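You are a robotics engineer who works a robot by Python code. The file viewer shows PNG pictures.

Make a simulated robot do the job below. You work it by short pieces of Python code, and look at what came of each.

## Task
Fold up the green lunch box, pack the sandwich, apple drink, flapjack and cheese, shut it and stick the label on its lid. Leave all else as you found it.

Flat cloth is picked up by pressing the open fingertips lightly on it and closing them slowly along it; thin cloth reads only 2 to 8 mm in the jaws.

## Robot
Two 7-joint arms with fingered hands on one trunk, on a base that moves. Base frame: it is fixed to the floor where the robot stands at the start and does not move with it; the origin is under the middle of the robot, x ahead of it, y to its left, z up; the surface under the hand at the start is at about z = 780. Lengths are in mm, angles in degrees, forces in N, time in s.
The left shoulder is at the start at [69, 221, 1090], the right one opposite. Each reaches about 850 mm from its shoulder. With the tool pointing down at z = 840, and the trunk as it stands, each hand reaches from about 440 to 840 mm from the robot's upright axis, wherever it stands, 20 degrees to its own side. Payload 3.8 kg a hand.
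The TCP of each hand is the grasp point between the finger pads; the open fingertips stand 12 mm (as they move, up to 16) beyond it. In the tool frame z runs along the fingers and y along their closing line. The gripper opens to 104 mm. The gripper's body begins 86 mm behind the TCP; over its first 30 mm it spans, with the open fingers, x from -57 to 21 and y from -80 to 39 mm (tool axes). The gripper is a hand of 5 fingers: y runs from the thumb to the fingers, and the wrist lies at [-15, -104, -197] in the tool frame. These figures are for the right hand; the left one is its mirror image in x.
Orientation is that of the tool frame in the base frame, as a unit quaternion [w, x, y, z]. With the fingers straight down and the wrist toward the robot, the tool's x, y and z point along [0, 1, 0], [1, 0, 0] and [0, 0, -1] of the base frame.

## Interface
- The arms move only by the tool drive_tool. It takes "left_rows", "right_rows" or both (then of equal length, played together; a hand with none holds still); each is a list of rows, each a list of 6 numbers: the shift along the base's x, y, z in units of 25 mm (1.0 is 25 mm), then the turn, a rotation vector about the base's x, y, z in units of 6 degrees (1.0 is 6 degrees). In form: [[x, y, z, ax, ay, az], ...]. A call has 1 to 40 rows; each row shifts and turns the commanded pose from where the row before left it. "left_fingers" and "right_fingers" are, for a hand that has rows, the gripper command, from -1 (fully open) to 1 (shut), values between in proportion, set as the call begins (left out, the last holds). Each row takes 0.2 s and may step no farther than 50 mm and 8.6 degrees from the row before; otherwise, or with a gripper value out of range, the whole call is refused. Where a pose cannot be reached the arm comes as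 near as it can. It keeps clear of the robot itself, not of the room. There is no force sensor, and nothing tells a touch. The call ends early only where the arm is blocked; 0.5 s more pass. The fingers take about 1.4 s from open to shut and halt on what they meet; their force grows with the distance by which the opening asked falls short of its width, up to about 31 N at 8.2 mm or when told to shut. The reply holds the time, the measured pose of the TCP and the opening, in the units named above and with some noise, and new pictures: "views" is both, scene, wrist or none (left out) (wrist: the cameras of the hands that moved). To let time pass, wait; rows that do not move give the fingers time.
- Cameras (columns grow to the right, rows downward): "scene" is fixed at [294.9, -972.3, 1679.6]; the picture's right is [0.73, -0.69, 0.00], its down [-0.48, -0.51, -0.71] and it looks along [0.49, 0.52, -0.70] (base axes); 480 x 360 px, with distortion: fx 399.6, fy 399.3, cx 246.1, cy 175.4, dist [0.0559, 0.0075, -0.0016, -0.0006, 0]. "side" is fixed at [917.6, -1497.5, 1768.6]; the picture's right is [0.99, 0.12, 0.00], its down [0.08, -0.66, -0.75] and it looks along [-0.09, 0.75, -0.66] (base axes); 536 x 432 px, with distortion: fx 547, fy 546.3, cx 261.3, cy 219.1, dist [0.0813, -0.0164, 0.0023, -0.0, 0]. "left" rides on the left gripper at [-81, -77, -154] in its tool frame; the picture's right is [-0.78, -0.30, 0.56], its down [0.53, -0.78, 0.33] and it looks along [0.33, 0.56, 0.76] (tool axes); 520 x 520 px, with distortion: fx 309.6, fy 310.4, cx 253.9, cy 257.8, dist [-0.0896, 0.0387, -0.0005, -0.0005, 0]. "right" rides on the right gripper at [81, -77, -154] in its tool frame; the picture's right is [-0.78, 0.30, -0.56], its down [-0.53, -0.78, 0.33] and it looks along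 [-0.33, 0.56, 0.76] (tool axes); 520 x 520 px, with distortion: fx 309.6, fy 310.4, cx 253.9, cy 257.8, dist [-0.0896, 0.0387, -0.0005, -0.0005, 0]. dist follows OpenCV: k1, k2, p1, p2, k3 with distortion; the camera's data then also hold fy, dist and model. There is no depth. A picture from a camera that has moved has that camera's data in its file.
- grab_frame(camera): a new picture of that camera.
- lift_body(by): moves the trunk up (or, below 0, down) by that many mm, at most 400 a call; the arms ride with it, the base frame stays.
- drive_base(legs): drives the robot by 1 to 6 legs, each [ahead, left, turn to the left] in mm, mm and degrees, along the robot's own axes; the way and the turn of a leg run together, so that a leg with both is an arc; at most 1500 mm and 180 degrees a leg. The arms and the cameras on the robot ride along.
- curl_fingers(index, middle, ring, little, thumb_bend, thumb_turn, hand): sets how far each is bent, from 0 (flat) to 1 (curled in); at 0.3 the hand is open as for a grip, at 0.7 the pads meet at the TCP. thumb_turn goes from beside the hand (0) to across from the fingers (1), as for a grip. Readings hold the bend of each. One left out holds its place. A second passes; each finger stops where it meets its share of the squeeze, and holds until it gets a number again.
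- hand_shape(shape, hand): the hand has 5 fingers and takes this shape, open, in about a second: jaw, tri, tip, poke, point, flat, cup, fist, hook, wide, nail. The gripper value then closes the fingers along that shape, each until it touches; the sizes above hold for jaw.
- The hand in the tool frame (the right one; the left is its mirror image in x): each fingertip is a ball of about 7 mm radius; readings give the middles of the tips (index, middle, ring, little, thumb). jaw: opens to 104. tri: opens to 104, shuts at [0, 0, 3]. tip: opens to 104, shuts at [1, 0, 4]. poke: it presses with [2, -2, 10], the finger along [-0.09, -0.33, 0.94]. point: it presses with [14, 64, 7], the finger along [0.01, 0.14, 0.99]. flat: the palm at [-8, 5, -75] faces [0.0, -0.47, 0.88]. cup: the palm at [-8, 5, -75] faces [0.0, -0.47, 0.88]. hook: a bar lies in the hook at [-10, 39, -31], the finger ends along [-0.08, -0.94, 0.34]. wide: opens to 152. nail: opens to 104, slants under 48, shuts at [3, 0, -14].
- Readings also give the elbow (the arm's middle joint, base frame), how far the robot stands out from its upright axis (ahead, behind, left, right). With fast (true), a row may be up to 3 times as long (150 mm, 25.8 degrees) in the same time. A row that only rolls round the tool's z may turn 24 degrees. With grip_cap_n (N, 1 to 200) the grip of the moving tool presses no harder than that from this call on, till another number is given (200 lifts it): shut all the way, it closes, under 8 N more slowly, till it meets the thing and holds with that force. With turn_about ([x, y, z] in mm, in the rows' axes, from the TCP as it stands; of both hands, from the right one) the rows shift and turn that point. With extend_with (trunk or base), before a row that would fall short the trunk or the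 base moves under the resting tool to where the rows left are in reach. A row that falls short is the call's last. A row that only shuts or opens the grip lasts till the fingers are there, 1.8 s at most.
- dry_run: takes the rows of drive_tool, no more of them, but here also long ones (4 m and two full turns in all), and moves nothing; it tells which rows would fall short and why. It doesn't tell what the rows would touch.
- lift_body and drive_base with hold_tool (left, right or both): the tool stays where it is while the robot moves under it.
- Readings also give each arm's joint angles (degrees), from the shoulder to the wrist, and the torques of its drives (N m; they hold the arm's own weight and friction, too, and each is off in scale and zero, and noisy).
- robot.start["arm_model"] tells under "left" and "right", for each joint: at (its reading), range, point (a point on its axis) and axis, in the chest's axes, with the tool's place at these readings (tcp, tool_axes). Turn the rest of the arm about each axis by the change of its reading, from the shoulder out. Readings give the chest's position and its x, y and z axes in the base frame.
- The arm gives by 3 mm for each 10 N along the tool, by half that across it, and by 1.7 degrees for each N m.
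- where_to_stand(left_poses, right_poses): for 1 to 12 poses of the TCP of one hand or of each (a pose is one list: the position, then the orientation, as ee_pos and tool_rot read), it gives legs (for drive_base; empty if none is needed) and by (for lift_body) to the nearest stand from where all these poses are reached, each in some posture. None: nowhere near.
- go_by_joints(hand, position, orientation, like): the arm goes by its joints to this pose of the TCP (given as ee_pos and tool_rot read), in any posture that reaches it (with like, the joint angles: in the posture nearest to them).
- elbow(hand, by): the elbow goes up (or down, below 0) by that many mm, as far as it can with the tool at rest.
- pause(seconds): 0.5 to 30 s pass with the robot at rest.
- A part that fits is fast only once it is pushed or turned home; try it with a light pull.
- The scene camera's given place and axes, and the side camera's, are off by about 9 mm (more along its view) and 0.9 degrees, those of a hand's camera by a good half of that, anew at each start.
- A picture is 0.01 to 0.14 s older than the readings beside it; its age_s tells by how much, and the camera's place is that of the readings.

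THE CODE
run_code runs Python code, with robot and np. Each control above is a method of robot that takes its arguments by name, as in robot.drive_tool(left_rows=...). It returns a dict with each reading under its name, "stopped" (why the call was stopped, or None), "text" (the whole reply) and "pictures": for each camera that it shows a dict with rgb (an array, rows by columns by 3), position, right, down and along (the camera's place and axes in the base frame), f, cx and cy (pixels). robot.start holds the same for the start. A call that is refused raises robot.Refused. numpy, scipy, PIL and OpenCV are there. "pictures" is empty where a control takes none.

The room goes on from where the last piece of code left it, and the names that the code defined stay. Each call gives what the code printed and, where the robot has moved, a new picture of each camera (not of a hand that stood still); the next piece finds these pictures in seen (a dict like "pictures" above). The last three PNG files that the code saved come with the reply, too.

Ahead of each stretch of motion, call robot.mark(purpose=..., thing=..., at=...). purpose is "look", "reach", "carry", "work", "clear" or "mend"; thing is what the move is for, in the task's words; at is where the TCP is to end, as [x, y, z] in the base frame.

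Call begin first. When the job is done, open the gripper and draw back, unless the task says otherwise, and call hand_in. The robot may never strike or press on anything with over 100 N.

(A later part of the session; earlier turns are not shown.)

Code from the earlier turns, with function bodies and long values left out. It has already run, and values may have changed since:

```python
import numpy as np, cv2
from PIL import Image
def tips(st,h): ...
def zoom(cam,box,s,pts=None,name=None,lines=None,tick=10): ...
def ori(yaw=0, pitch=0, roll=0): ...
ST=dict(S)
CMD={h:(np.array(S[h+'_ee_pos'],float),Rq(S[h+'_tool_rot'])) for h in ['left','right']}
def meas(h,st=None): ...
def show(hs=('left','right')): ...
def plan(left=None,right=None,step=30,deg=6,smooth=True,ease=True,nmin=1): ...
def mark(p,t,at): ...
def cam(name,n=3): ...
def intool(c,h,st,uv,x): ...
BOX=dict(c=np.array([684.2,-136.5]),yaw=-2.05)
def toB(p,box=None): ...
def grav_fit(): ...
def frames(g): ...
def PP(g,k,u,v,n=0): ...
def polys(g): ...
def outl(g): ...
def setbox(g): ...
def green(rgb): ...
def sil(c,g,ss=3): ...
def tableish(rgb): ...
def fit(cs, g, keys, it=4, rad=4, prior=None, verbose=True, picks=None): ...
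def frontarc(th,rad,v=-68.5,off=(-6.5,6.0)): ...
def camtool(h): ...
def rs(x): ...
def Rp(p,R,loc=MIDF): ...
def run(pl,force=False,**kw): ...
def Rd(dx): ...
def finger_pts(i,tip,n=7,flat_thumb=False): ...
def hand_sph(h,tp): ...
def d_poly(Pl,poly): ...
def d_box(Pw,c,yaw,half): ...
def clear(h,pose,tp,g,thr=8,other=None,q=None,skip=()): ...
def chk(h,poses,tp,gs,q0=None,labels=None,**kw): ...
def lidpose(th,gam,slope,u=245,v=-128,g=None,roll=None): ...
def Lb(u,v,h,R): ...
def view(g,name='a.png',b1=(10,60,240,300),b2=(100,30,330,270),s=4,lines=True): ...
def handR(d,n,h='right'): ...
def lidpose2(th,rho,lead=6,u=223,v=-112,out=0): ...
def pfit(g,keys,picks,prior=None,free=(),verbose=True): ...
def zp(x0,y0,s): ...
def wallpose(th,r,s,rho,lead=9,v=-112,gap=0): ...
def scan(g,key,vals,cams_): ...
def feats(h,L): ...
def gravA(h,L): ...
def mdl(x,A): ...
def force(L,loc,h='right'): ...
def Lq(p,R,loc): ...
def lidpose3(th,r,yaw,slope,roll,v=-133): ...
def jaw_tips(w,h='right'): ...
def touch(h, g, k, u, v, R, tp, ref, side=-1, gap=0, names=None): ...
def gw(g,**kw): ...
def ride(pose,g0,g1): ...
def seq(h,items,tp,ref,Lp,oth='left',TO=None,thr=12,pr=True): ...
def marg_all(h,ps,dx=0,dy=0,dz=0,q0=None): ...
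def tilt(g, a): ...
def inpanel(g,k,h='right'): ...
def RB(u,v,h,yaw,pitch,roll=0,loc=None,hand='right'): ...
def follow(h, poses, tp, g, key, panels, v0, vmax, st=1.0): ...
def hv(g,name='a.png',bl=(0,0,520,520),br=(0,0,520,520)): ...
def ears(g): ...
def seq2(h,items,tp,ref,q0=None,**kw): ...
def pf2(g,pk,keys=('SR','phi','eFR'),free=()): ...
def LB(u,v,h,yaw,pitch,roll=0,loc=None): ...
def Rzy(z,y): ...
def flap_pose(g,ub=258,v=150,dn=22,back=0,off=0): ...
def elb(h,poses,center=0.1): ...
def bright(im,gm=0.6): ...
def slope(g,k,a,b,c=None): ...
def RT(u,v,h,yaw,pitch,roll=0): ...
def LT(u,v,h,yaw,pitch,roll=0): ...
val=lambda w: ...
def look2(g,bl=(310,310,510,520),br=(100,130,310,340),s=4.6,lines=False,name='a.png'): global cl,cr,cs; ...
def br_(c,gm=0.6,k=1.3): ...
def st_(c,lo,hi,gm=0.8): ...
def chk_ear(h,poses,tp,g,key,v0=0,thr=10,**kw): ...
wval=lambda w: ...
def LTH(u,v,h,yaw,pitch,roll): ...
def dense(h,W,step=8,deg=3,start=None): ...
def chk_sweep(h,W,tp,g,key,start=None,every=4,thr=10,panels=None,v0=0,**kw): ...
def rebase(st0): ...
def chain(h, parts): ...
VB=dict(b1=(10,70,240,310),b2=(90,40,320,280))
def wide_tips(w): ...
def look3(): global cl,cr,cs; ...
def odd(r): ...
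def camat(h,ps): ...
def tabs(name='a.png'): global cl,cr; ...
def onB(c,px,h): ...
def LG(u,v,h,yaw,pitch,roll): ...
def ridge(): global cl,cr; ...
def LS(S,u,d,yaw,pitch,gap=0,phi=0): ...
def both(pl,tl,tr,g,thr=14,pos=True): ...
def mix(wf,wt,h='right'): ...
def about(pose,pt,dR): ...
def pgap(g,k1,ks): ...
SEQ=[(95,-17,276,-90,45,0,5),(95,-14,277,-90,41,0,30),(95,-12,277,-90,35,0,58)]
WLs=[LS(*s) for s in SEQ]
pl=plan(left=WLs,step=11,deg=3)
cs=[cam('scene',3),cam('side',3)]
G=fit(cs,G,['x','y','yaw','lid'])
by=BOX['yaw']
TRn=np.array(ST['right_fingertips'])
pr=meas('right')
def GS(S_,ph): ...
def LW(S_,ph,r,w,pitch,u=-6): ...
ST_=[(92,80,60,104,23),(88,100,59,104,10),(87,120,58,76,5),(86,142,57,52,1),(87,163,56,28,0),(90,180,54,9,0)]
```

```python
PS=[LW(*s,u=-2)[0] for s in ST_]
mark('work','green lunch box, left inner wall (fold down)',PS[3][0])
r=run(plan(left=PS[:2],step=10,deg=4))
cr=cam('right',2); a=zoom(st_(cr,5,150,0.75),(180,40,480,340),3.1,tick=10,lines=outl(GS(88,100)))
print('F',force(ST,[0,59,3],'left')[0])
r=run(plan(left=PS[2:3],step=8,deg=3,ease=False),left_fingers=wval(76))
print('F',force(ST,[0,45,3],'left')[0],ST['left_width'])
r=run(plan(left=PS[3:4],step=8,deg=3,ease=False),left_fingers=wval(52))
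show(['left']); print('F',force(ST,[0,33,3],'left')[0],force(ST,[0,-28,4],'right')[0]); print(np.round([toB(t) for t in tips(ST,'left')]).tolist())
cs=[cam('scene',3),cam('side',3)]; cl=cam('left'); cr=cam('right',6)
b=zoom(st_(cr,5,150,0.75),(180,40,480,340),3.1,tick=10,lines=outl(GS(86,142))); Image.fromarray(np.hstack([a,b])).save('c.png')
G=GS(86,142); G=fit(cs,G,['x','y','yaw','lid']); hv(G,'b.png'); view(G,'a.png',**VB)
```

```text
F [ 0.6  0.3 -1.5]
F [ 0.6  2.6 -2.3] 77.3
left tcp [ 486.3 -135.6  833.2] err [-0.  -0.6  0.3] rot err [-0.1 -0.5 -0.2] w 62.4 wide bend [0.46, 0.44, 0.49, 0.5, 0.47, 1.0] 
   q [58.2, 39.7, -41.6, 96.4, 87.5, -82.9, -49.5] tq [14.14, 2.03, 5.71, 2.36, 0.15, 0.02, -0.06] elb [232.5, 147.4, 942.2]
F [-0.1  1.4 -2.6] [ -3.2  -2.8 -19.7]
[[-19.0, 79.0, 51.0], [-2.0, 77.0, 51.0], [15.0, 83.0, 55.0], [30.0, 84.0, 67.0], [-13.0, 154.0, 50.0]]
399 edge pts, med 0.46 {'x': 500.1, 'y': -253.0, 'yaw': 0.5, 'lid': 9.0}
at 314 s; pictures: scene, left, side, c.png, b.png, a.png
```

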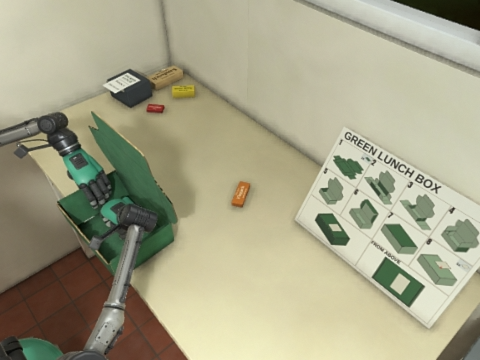

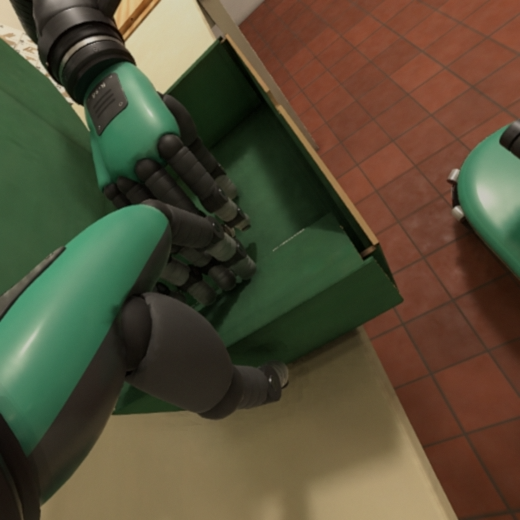

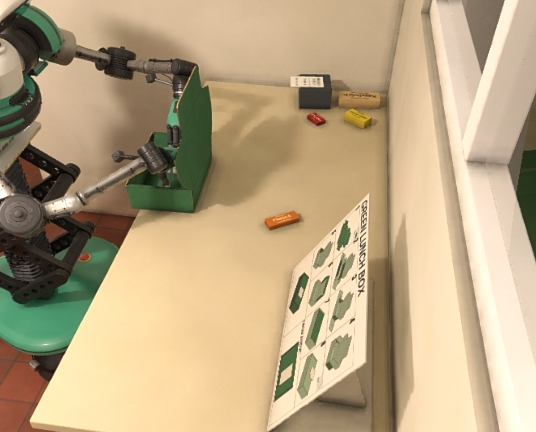

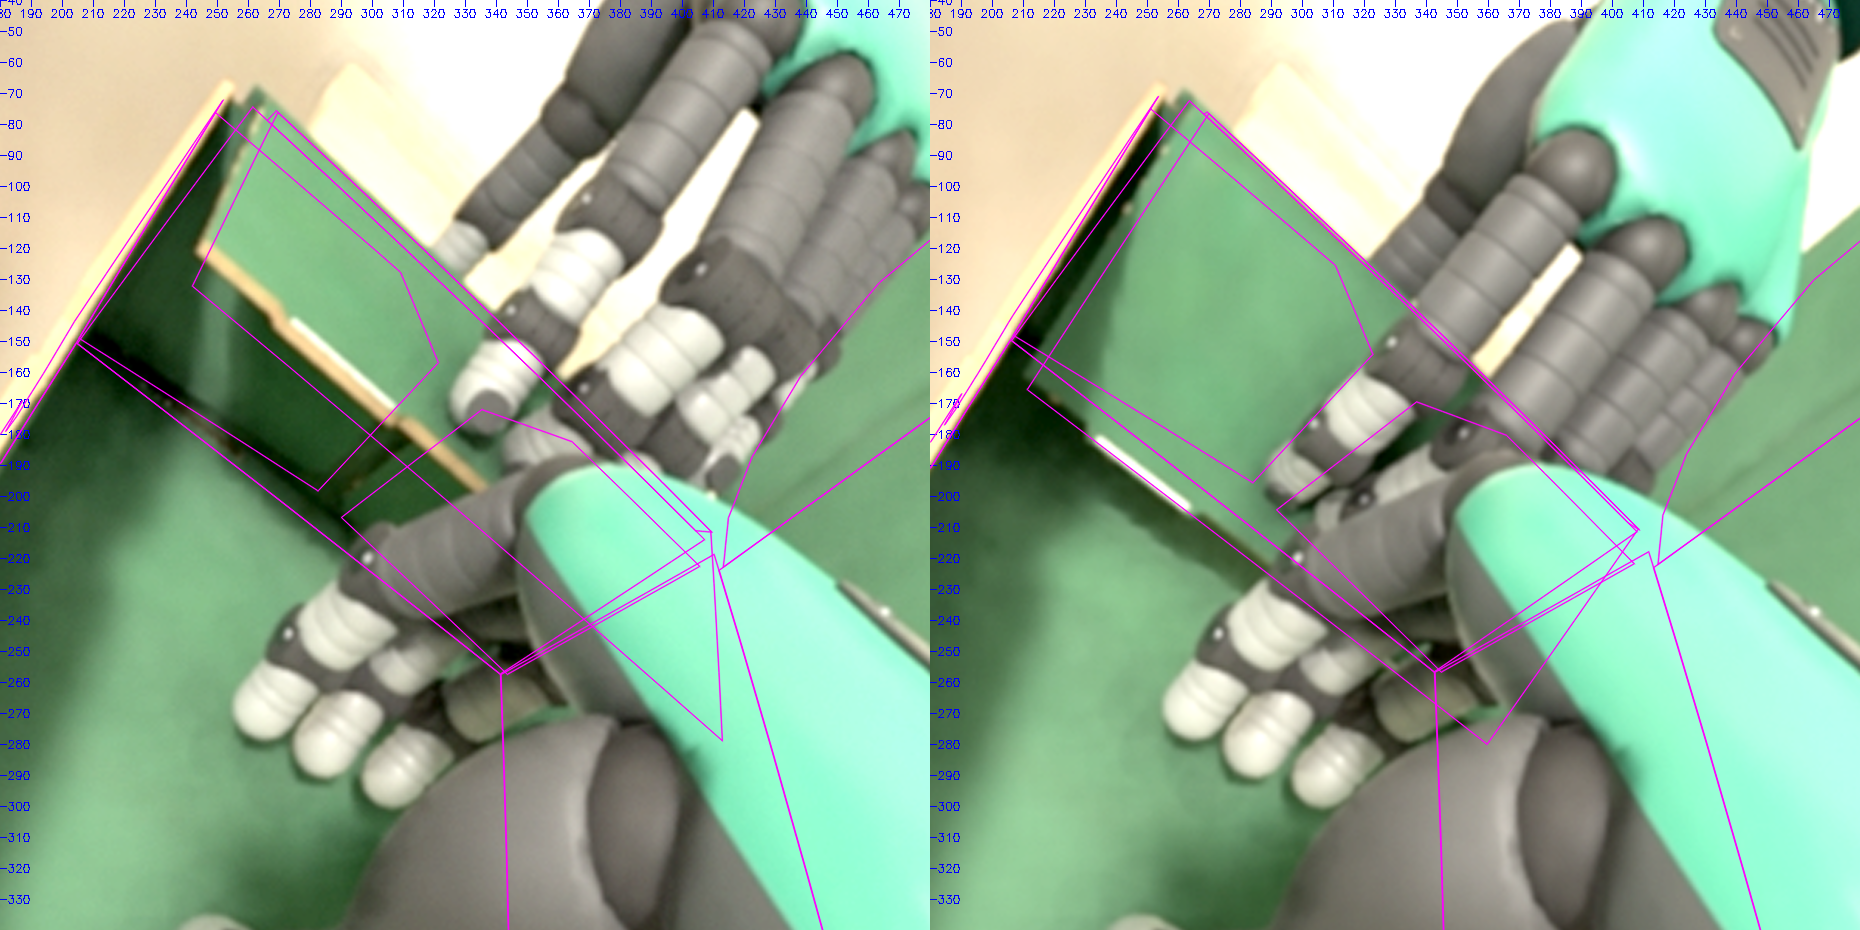

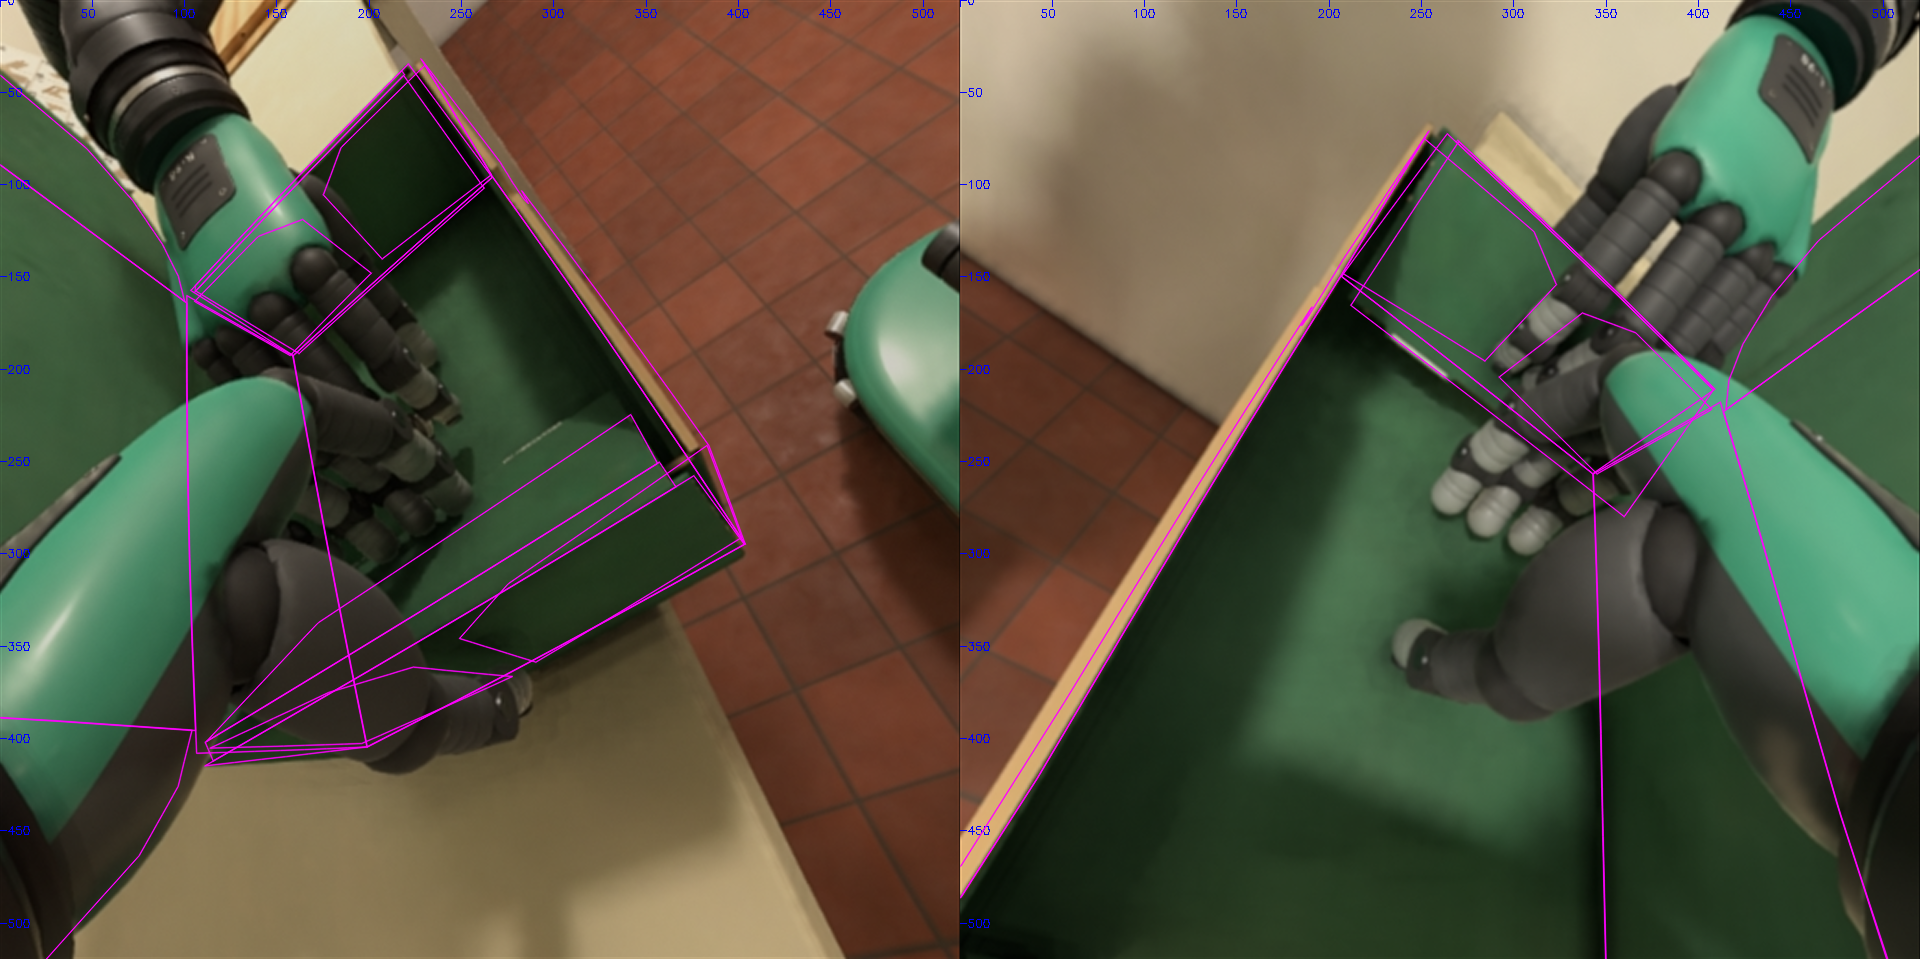

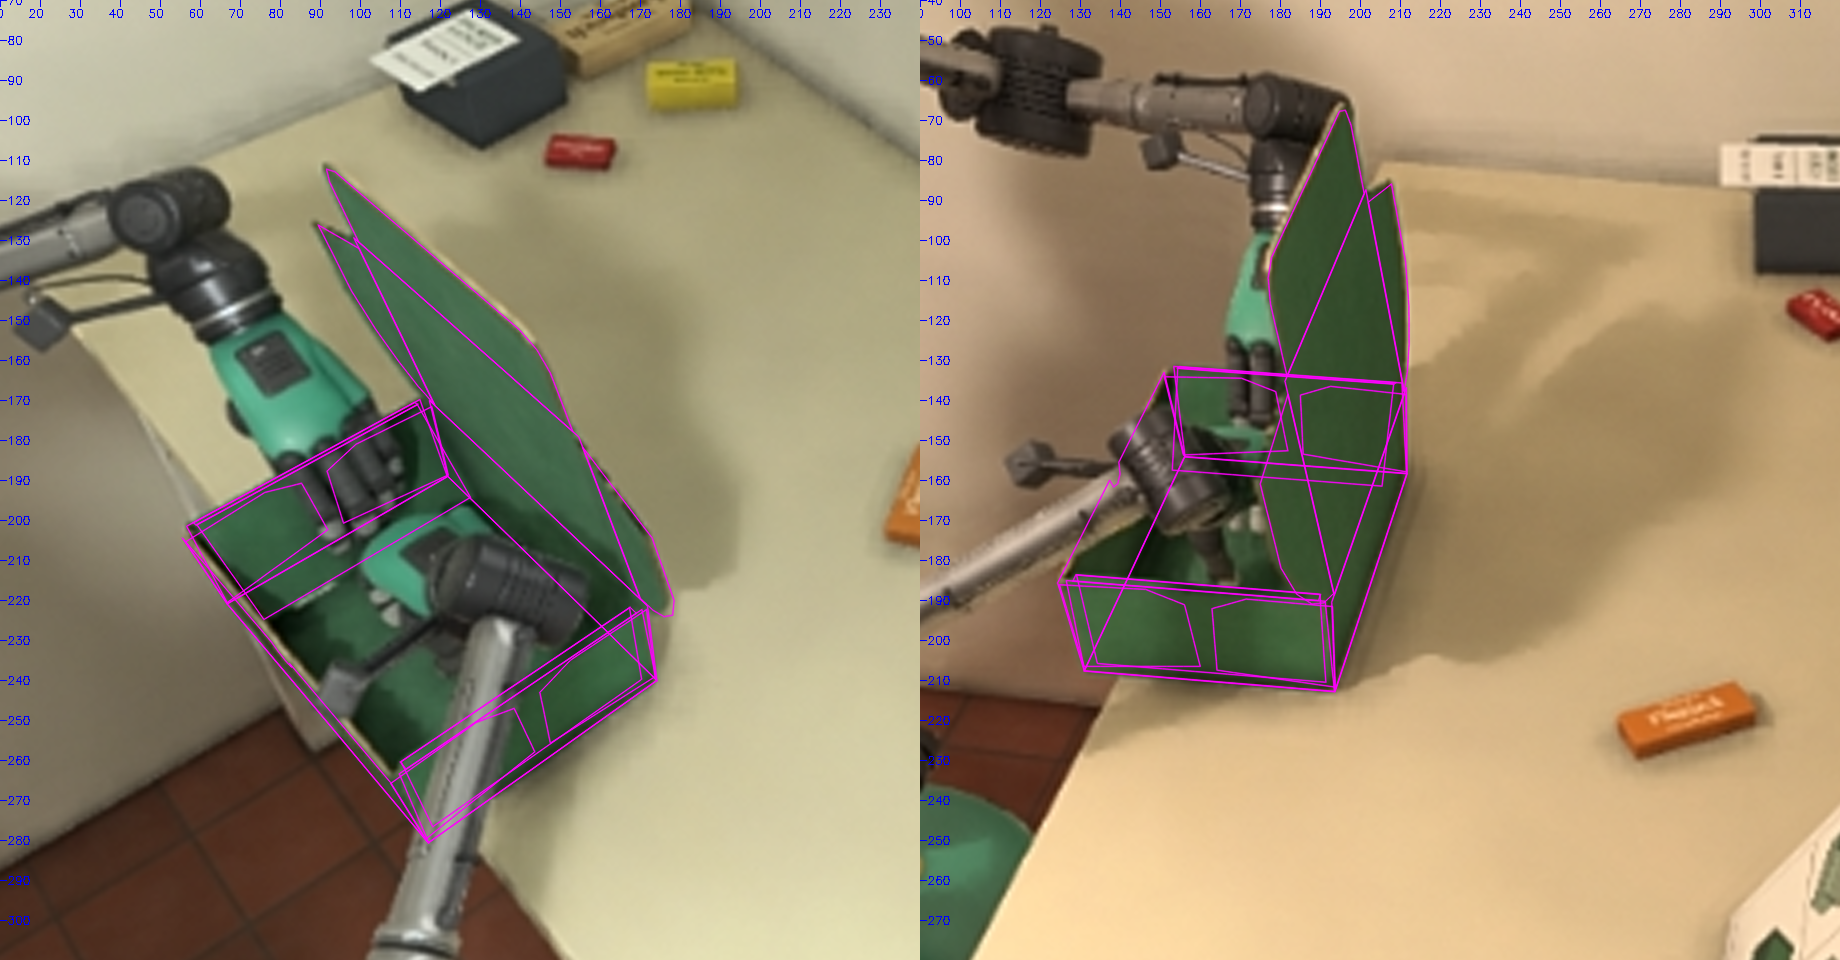

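```python
setbox(G); by=BOX['yaw']
PS=[LW(*s,u=-2)[0] for s in ST_]
mark('work','green lunch box, left inner wall (press out against the ears)',PS[5][0])
r=run(plan(left=[LT(-13,122,39,-90,0)],step=6,deg=3,ease=False),left_fingers=wval(28))
print('F',force(ST,[0,33,3],'left')[0],ST['left_width'],np.round([toB(t) for t in tips(ST,'left')]).tolist())
cr=cam('right',2); a=zoom(st_(cr,5,150,0.75),(180,40,480,340),3.1,tick=10,lines=outl(GS(87,155)))
pl=plan(left=[LT(-13,127,33,-90,0)],step=2.2,deg=3,ease=False); pl['left']+=[pl['left'][-1]]*2
r=run(pl,left_fingers=1,grip_cap_n=14)
show(['left']); print('F',force(ST,[0,0,3],'left')[0],force(ST,[0,-28,4],'right')[0]); print(np.round([toB(t) for t in tips(ST,'left')]).tolist())
cs=[cam('scene',3),cam('side',3)]; cl=cam('left'); cr=cam('right',6)
b=zoom(st_(cr,5,150,0.75),(180,40,480,340),3.1,tick=10); Image.fromarray(np.hstack([a,b])).save('c.png')
G=GS(90,180); G=fit(cs,G,['x','y','yaw','lid']); hv(G,'b.png')
```

```text
F [-0.6  0.9 -2.2] 39.6 [[-18.0, 94.0, 35.0], [-1.0, 94.0, 35.0], [15.0, 90.0, 38.0], [30.0, 97.0, 50.0], [-13.0, 143.0, 35.0]]
left tcp [ 486.5 -126.7  816. ] err [ 0.5 -0.5  3.7] rot err [-0.1 -0.3 -0.1] w 25.6 wide bend [0.61, 0.61, 0.61, 0.65, 0.61, 1.0] 
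   q [56.7, 40.4, -42.1, 95.9, 86.4, -82.0, -51.0] tq [10.33, 2.6, 3.68, 2.02, -0.13, -0.08, -0.1] elb [229.6, 150.2, 937.1]
F [-0.  -0.  -8.8] [ -3.4  -1.6 -18. ]
[[-19.0, 107.0, 32.0], [-1.0, 108.0, 33.0], [15.0, 107.0, 36.0], [29.0, 109.0, 48.0], [-14.0, 142.0, 35.0]]
397 edge pts, med 0.49 {'x': 500.0, 'y': -253.2, 'yaw': 0.5, 'lid': 9.0}
at 317 s; pictures: scene, left, side, c.png, b.png
```

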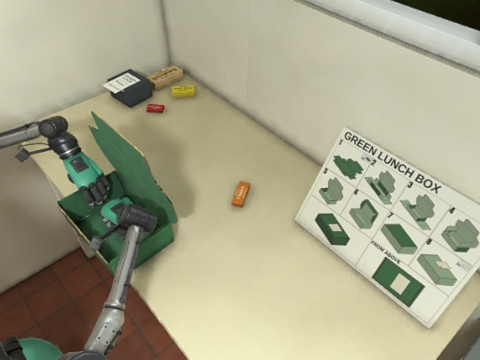

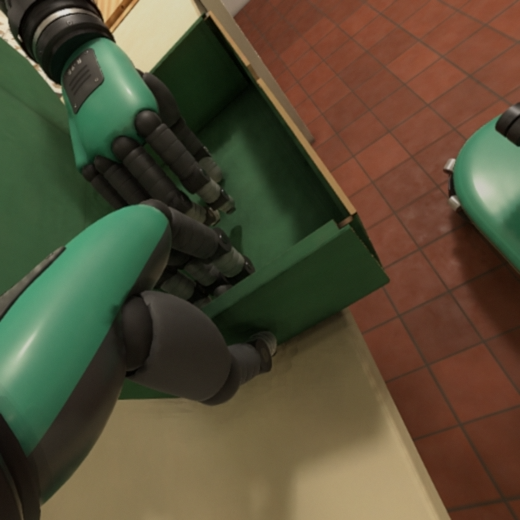

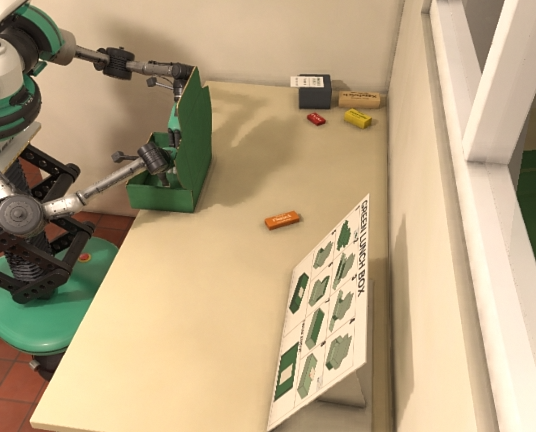

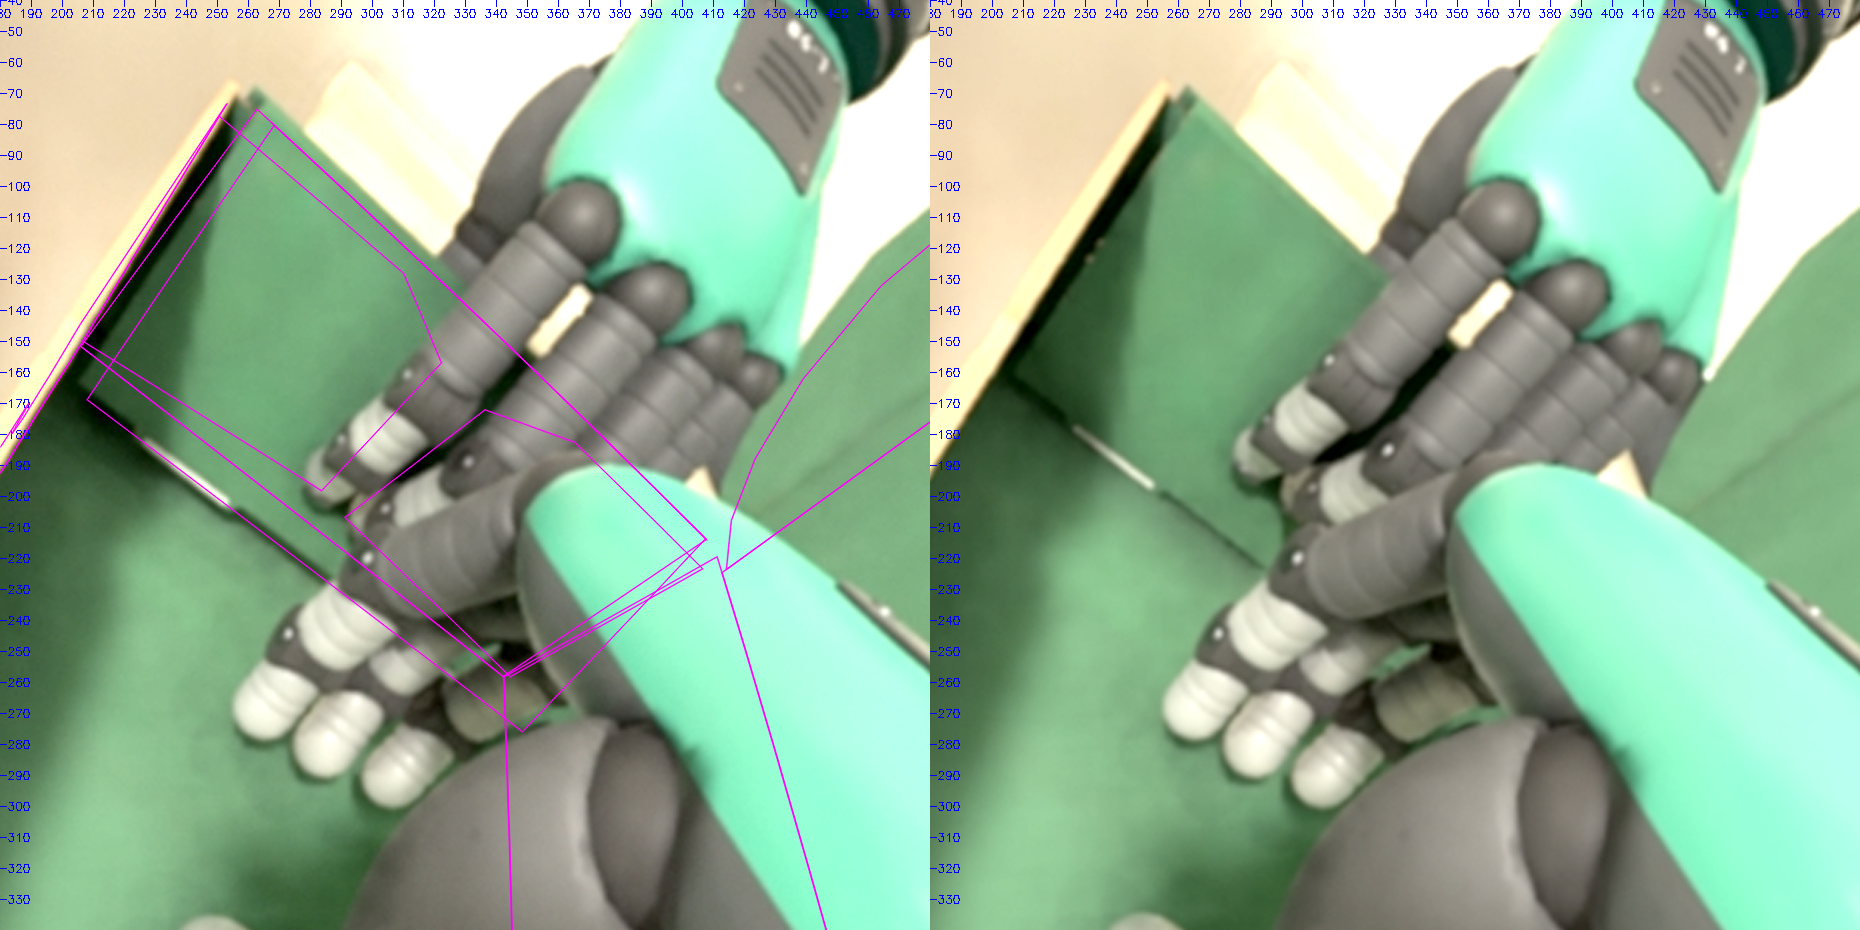

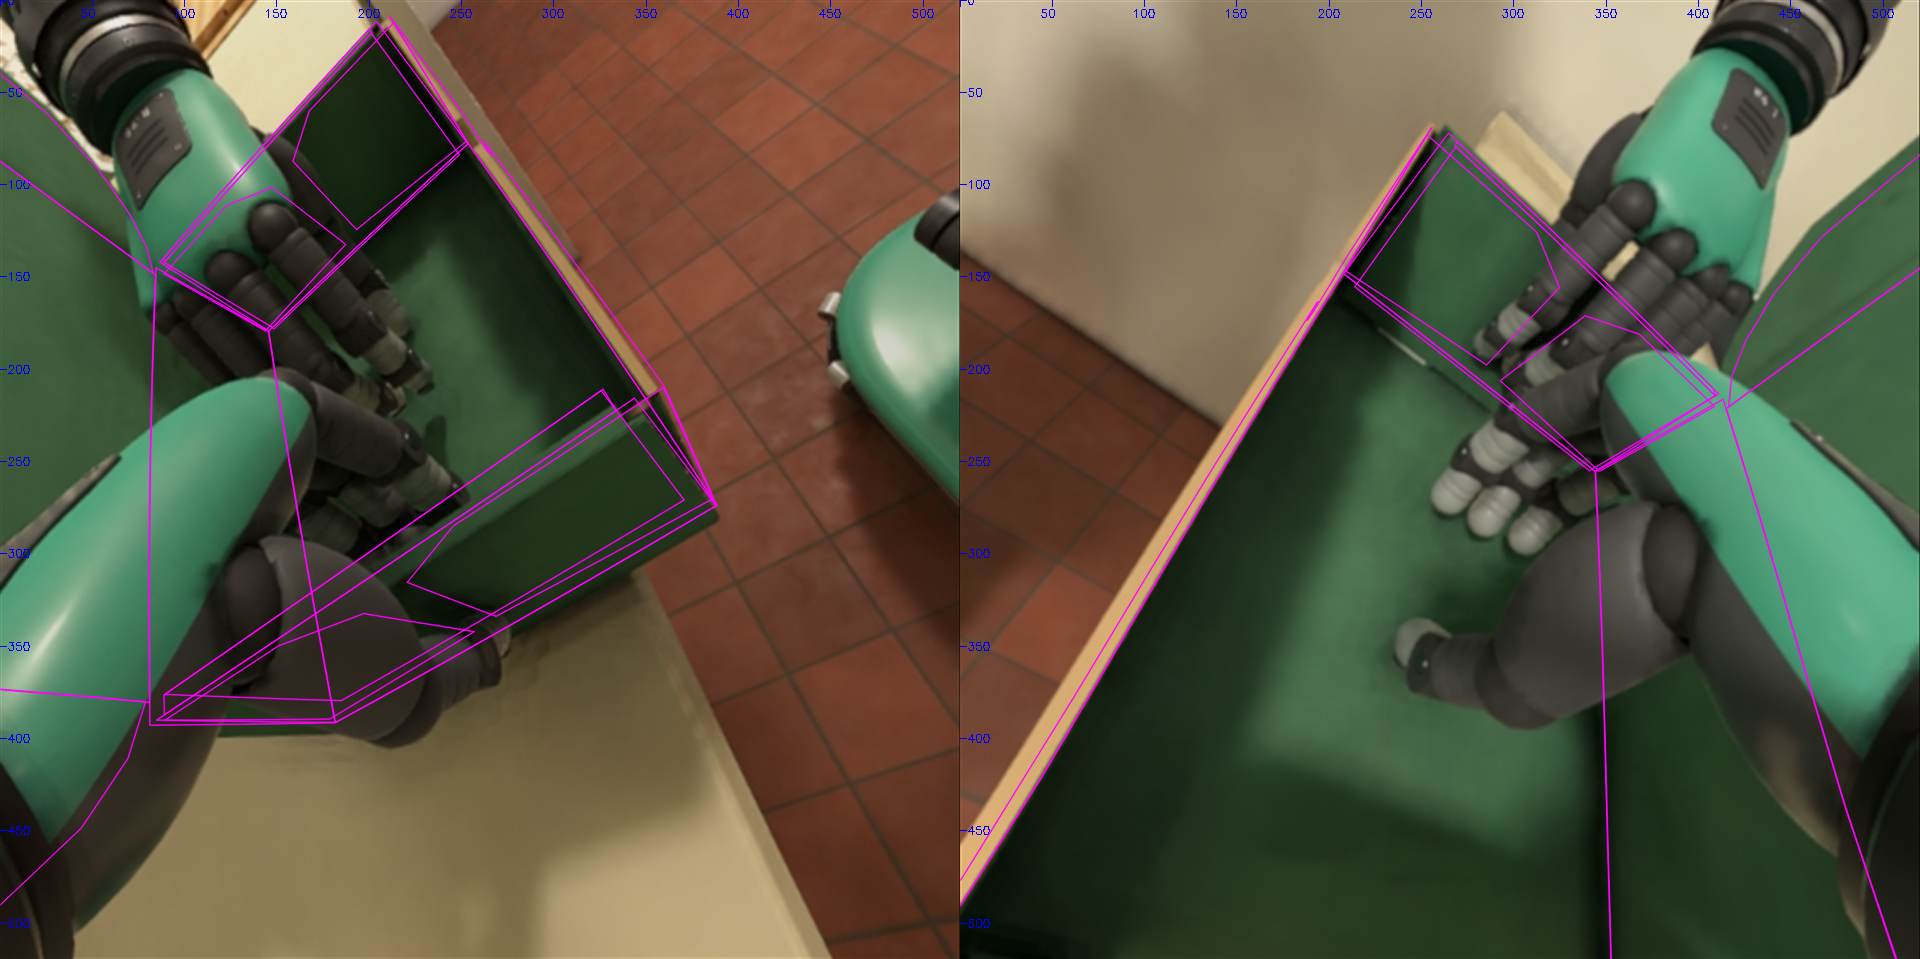

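```python
p_,R_=CMD['left']
pl=plan(left=[(p_+[0,0.5,5.5],R_)],step=2,ease=False); pl['left']+=[pl['left'][-1]]*2
r=run(pl,left_fingers=1,grip_cap_n=200)
show(['left']); print('F',force(ST,[0,0,3],'left')[0],force(ST,[0,-28,4],'right')[0]); print(np.round([toB(t) for t in tips(ST,'left')]).tolist())
cs=[cam('scene',3),cam('side',3)]; cl=cam('left',10); cr=cam('right',12)
b=zoom(st_(cr,5,130,0.75),(190,50,350,230),5.3,tick=10); a=zoom(st_(cl,5,130,0.75),(240,170,420,350),5.3,tick=10); Image.fromarray(np.hstack([a[:950],b[:950]])).save('c.png')
G=fit(cs,G,['x','y','yaw','lid'])
```

```text
left tcp [ 486.7 -123.1  815.6] err [ 0.7  2.6 -2.2] rot err [ 0.3 -0.1 -0. ] w 11.4 wide bend [0.69, 0.69, 0.68, 0.68, 0.66, 1.0] 
   q [56.8, 40.6, -42.0, 95.8, 86.4, -82.4, -50.9] tq [14.26, -1.84, 5.92, 4.62, 1.92, 1.18, 0.1] elb [229.0, 148.3, 938.2]
F [-1.  -7.1  0. ] [ -2.4   0.1 -20.7]
[[-20.0, 120.0, 33.0], [-1.0, 119.0, 34.0], [15.0, 118.0, 37.0], [29.0, 118.0, 48.0], [-14.0, 139.0, 35.0]]
406 edge pts, med 0.5 {'x': 499.7, 'y': -255.2, 'yaw': 0.6, 'lid': 9.0}
at 319 s; pictures: scene, left, side, c.png
```

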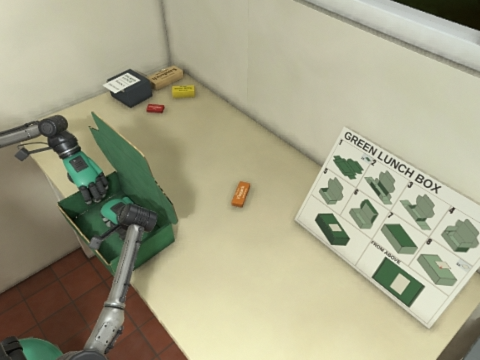

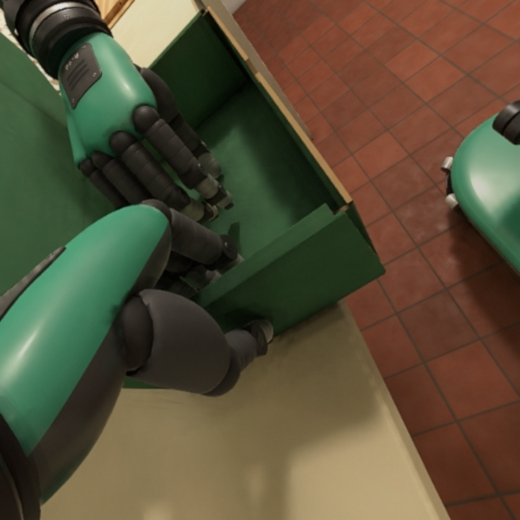

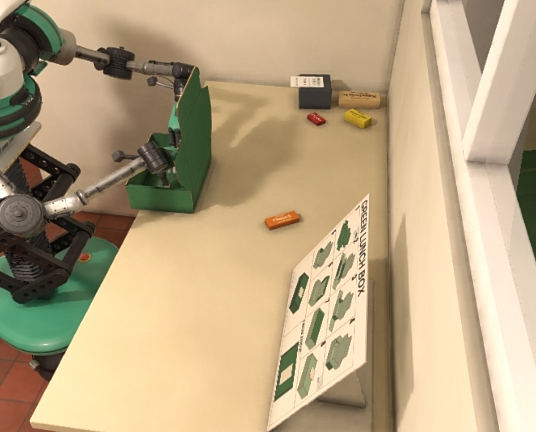

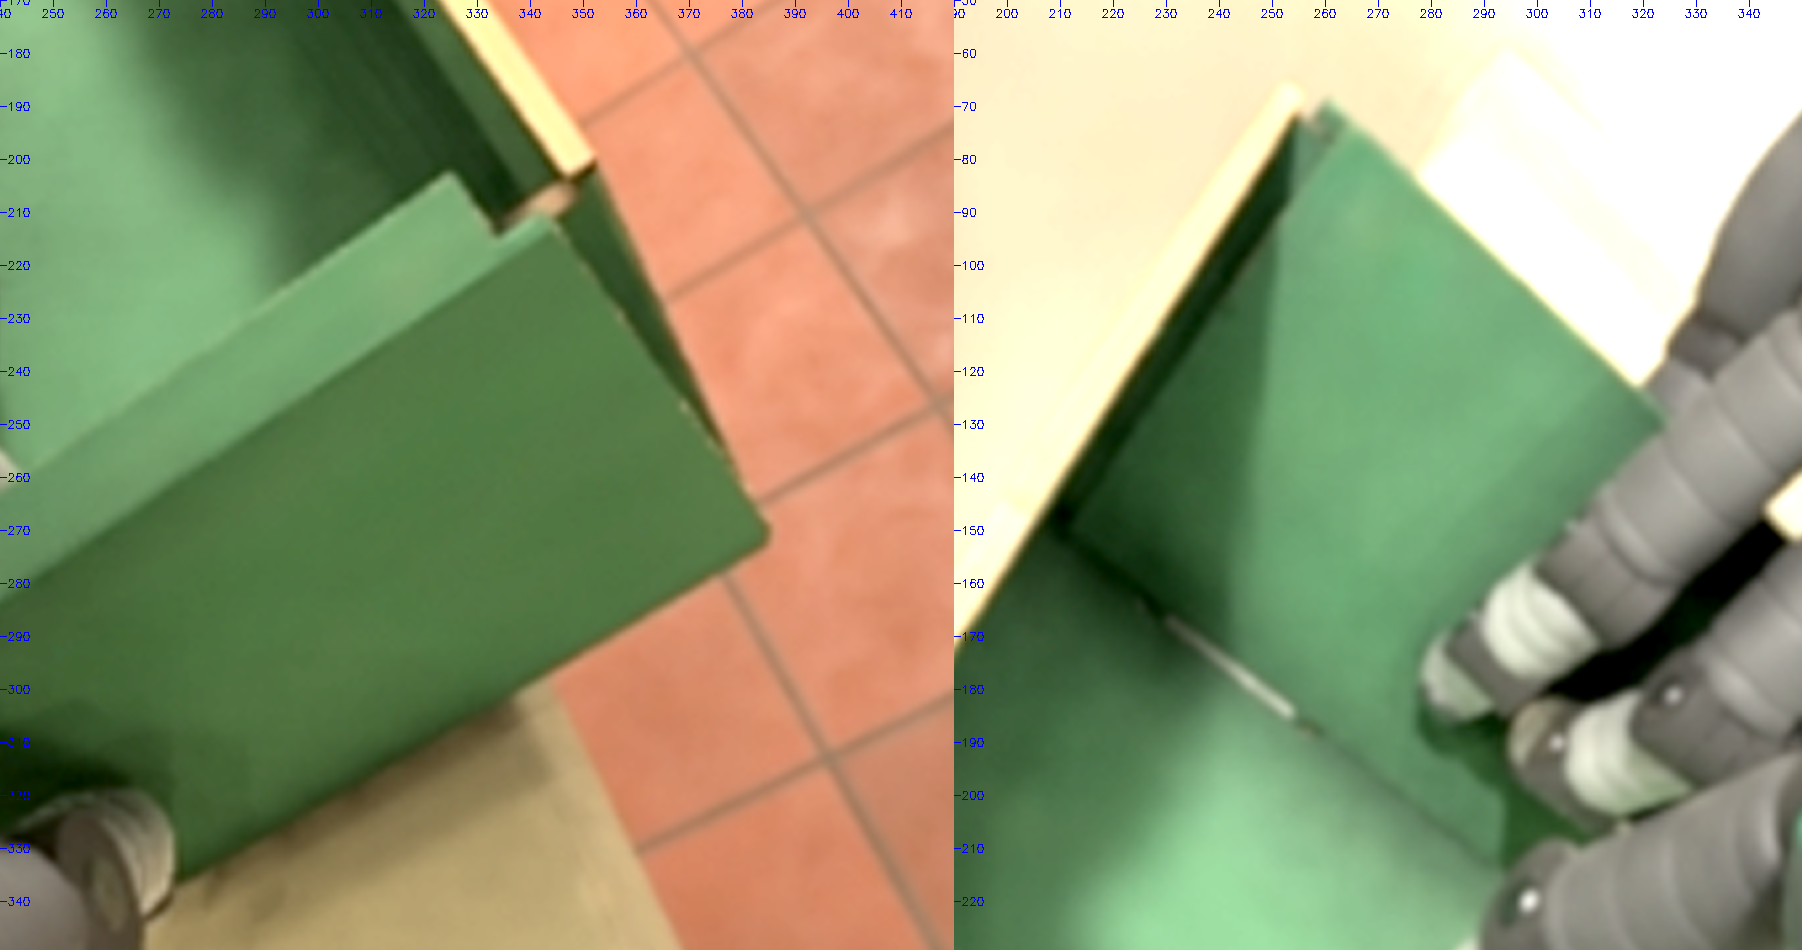

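```python
setbox(G); by=BOX['yaw']; TLn=np.array(ST['left_fingertips']); plm=meas('left')
print('left tcp in box',np.round(toB(plm[0]),1),np.round([toB(t) for t in tips(ST,'left')],1).tolist())
G2=gw(G,x=G['x']+20); keepG=dict(G); setbox(G2)
T56R=jaw_tips(56); MID=T56R[1]
pr=meas('right')
W=[(pr[0]+[-2,0,30],pr[1]),RT(-42,0,92,82,10),RT(-78,48,118,50,10),RB(-63,124,106,20,10,loc=MID)]
D=dense('right',W,step=15,deg=7)
pl2=(plm[0]+[20,0,0],plm[1])
chk('right',D,T56R,G2,thr=20,other=('left',pl2,TLn))
for u_ in (-58,-62,-66): chk('right',[RB(u_,124,91,20,10,loc=MID)],T56R,G2,thr=20,other=('left',pl2,TLn))
print(np.round([toB(W[-1][0]+W[-1][1]@t) for t in T56R]).tolist())
setbox(G)
```

```text
left tcp in box [-11.6 132.3  36.3] [[-19.2, 122.2, 33.2], [-0.5, 121.0, 34.0], [15.5, 120.4, 37.1], [30.0, 120.0, 48.2], [-13.1, 141.0, 35.4]]
0 ok m44(j6) base/th8:-0 table/th8:3
1 ok m44(j6) base/th8:14 table/th8:17
2 ok m43(j6) 
3 ok m44(j6) 
4 ok m44(j4) 
5 ok m41(j4) 
6 ok m35(j4) 
7 ok m30(j4) 
8 ok m26(j4) F/th8:19
9 ok m22(j4) F/th8:18
10 ok m20(j4) 
11 ok m19(j4) other/mid7:16
12 ok m19(j4) other/mid7:13
13 ok m20(j4) other/mid7:12
14 ok m22(j4) other/ring7:11
15 ok m24(j6) SL/mid8:18 tL/mid8:17 IL/mid8:17 other/mid6:10
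0 ok m18(j6) eFL/mid8:8 SL/mid8:4 tL/mid8:2 IL/mid8:2 other/ring6:3
0 ok m18(j6) eFL/mid8:8 SL/mid8:4 tL/mid8:2 IL/mid8:2 other/ring6:7
0 ok m17(j6) F/idx8:18 eFL/mid8:8 SL/mid8:4 tL/mid8:2 IL/mid8:2 other/ring6:11
[[-69.0, 139.0, 106.0], [-63.0, 124.0, 106.0], [-57.0, 109.0, 110.0], [-55.0, 93.0, 126.0], [-132.0, 110.0, 96.0]]
at 319 s; pictures: none, as the robot has not moved
```

```python
setbox(G2)
W=[(CMD['right'][0]+[0,0,42],CMD['right'][1]),RT(-42,0,92,82,10),RT(-80,48,118,50,10),RB(-66,125.5,107,20,10,loc=MID)]
PLr=plan(right=W,step=22,deg=7)['right']; n=len(PLr)
p_,R_=CMD['left']; f_=np.clip((np.arange(n)-2)/(n-7),0,1); f_=f_*f_*(3-2*f_)
PLl=[(p_+[20*f_[i],2.5*min(1,(i+1)/2),0],R_) for i in range(n)]
mark('reach','green lunch box, top of the left side wall',PLr[-1][0])
r=run({'left':PLl,'right':PLr},right_fingers=val(56))
show(); print('F',force(ST,[0,0,3],'left')[0],force(ST,MID,'right')[0])
cs=[cam('scene',3),cam('side',3)]; cl=cam('left',6); cr=cam('right',6)
G=fit(cs,G2,['x','y','yaw','lid']); setbox(G); hv(G,'b.png')
print(np.round([toB(t) for t in tips(ST,'left')],1).tolist()); print(np.round([toB(t) for t in tips(ST,'right')],1).tolist())
```

```text
left tcp [ 505.3 -124.2  816.8] err [-0.7 -1.  -1. ] rot err [ 0.1 -0.2 -0. ] w 8.2 wide bend [0.67, 0.69, 0.69, 0.7, 0.67, 1.0] 
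   q [59.1, 38.2, -42.4, 91.0, 86.3, -83.3, -53.0] tq [14.56, 2.87, 6.41, 4.03, 0.65, 0.4, 0.0] elb [240.9, 141.7, 940.8]
right tcp [ 414.9 -133.5  891.4] err [-0.2 -0.5  3.3] rot err [0.2 0.1 0.2] w 55.7 jaw bend [0.49, 0.48, 0.49, 0.48, 0.48, 1.0] 
   q [60.6, 8.8, -64.3, 119.5, 13.4, -98.7, 54.6] tq [12.24, -3.91, 6.3, 3.65, -0.82, 0.59, 0.02] elb [275.9, -487.4, 909.6]
F [-0.3  0.2 -0.1] [ 0.4  0.1 -0.5]
468 edge pts, med 0.48 {'x': 524.9, 'y': -255.4, 'yaw': 4.1, 'lid': 8.5}
[[-20.2, 121.7, 34.4], [-0.7, 122.0, 36.0], [17.2, 119.8, 38.9], [30.7, 119.9, 50.2], [-12.4, 140.1, 36.2]]
[[-69.6, 145.2, 113.2], [-64.0, 129.3, 114.1], [-59.7, 112.9, 118.2], [-54.2, 98.4, 129.9], [-134.1, 118.9, 102.7]]
at 323 s; pictures: scene, right, left, side, b.png
```

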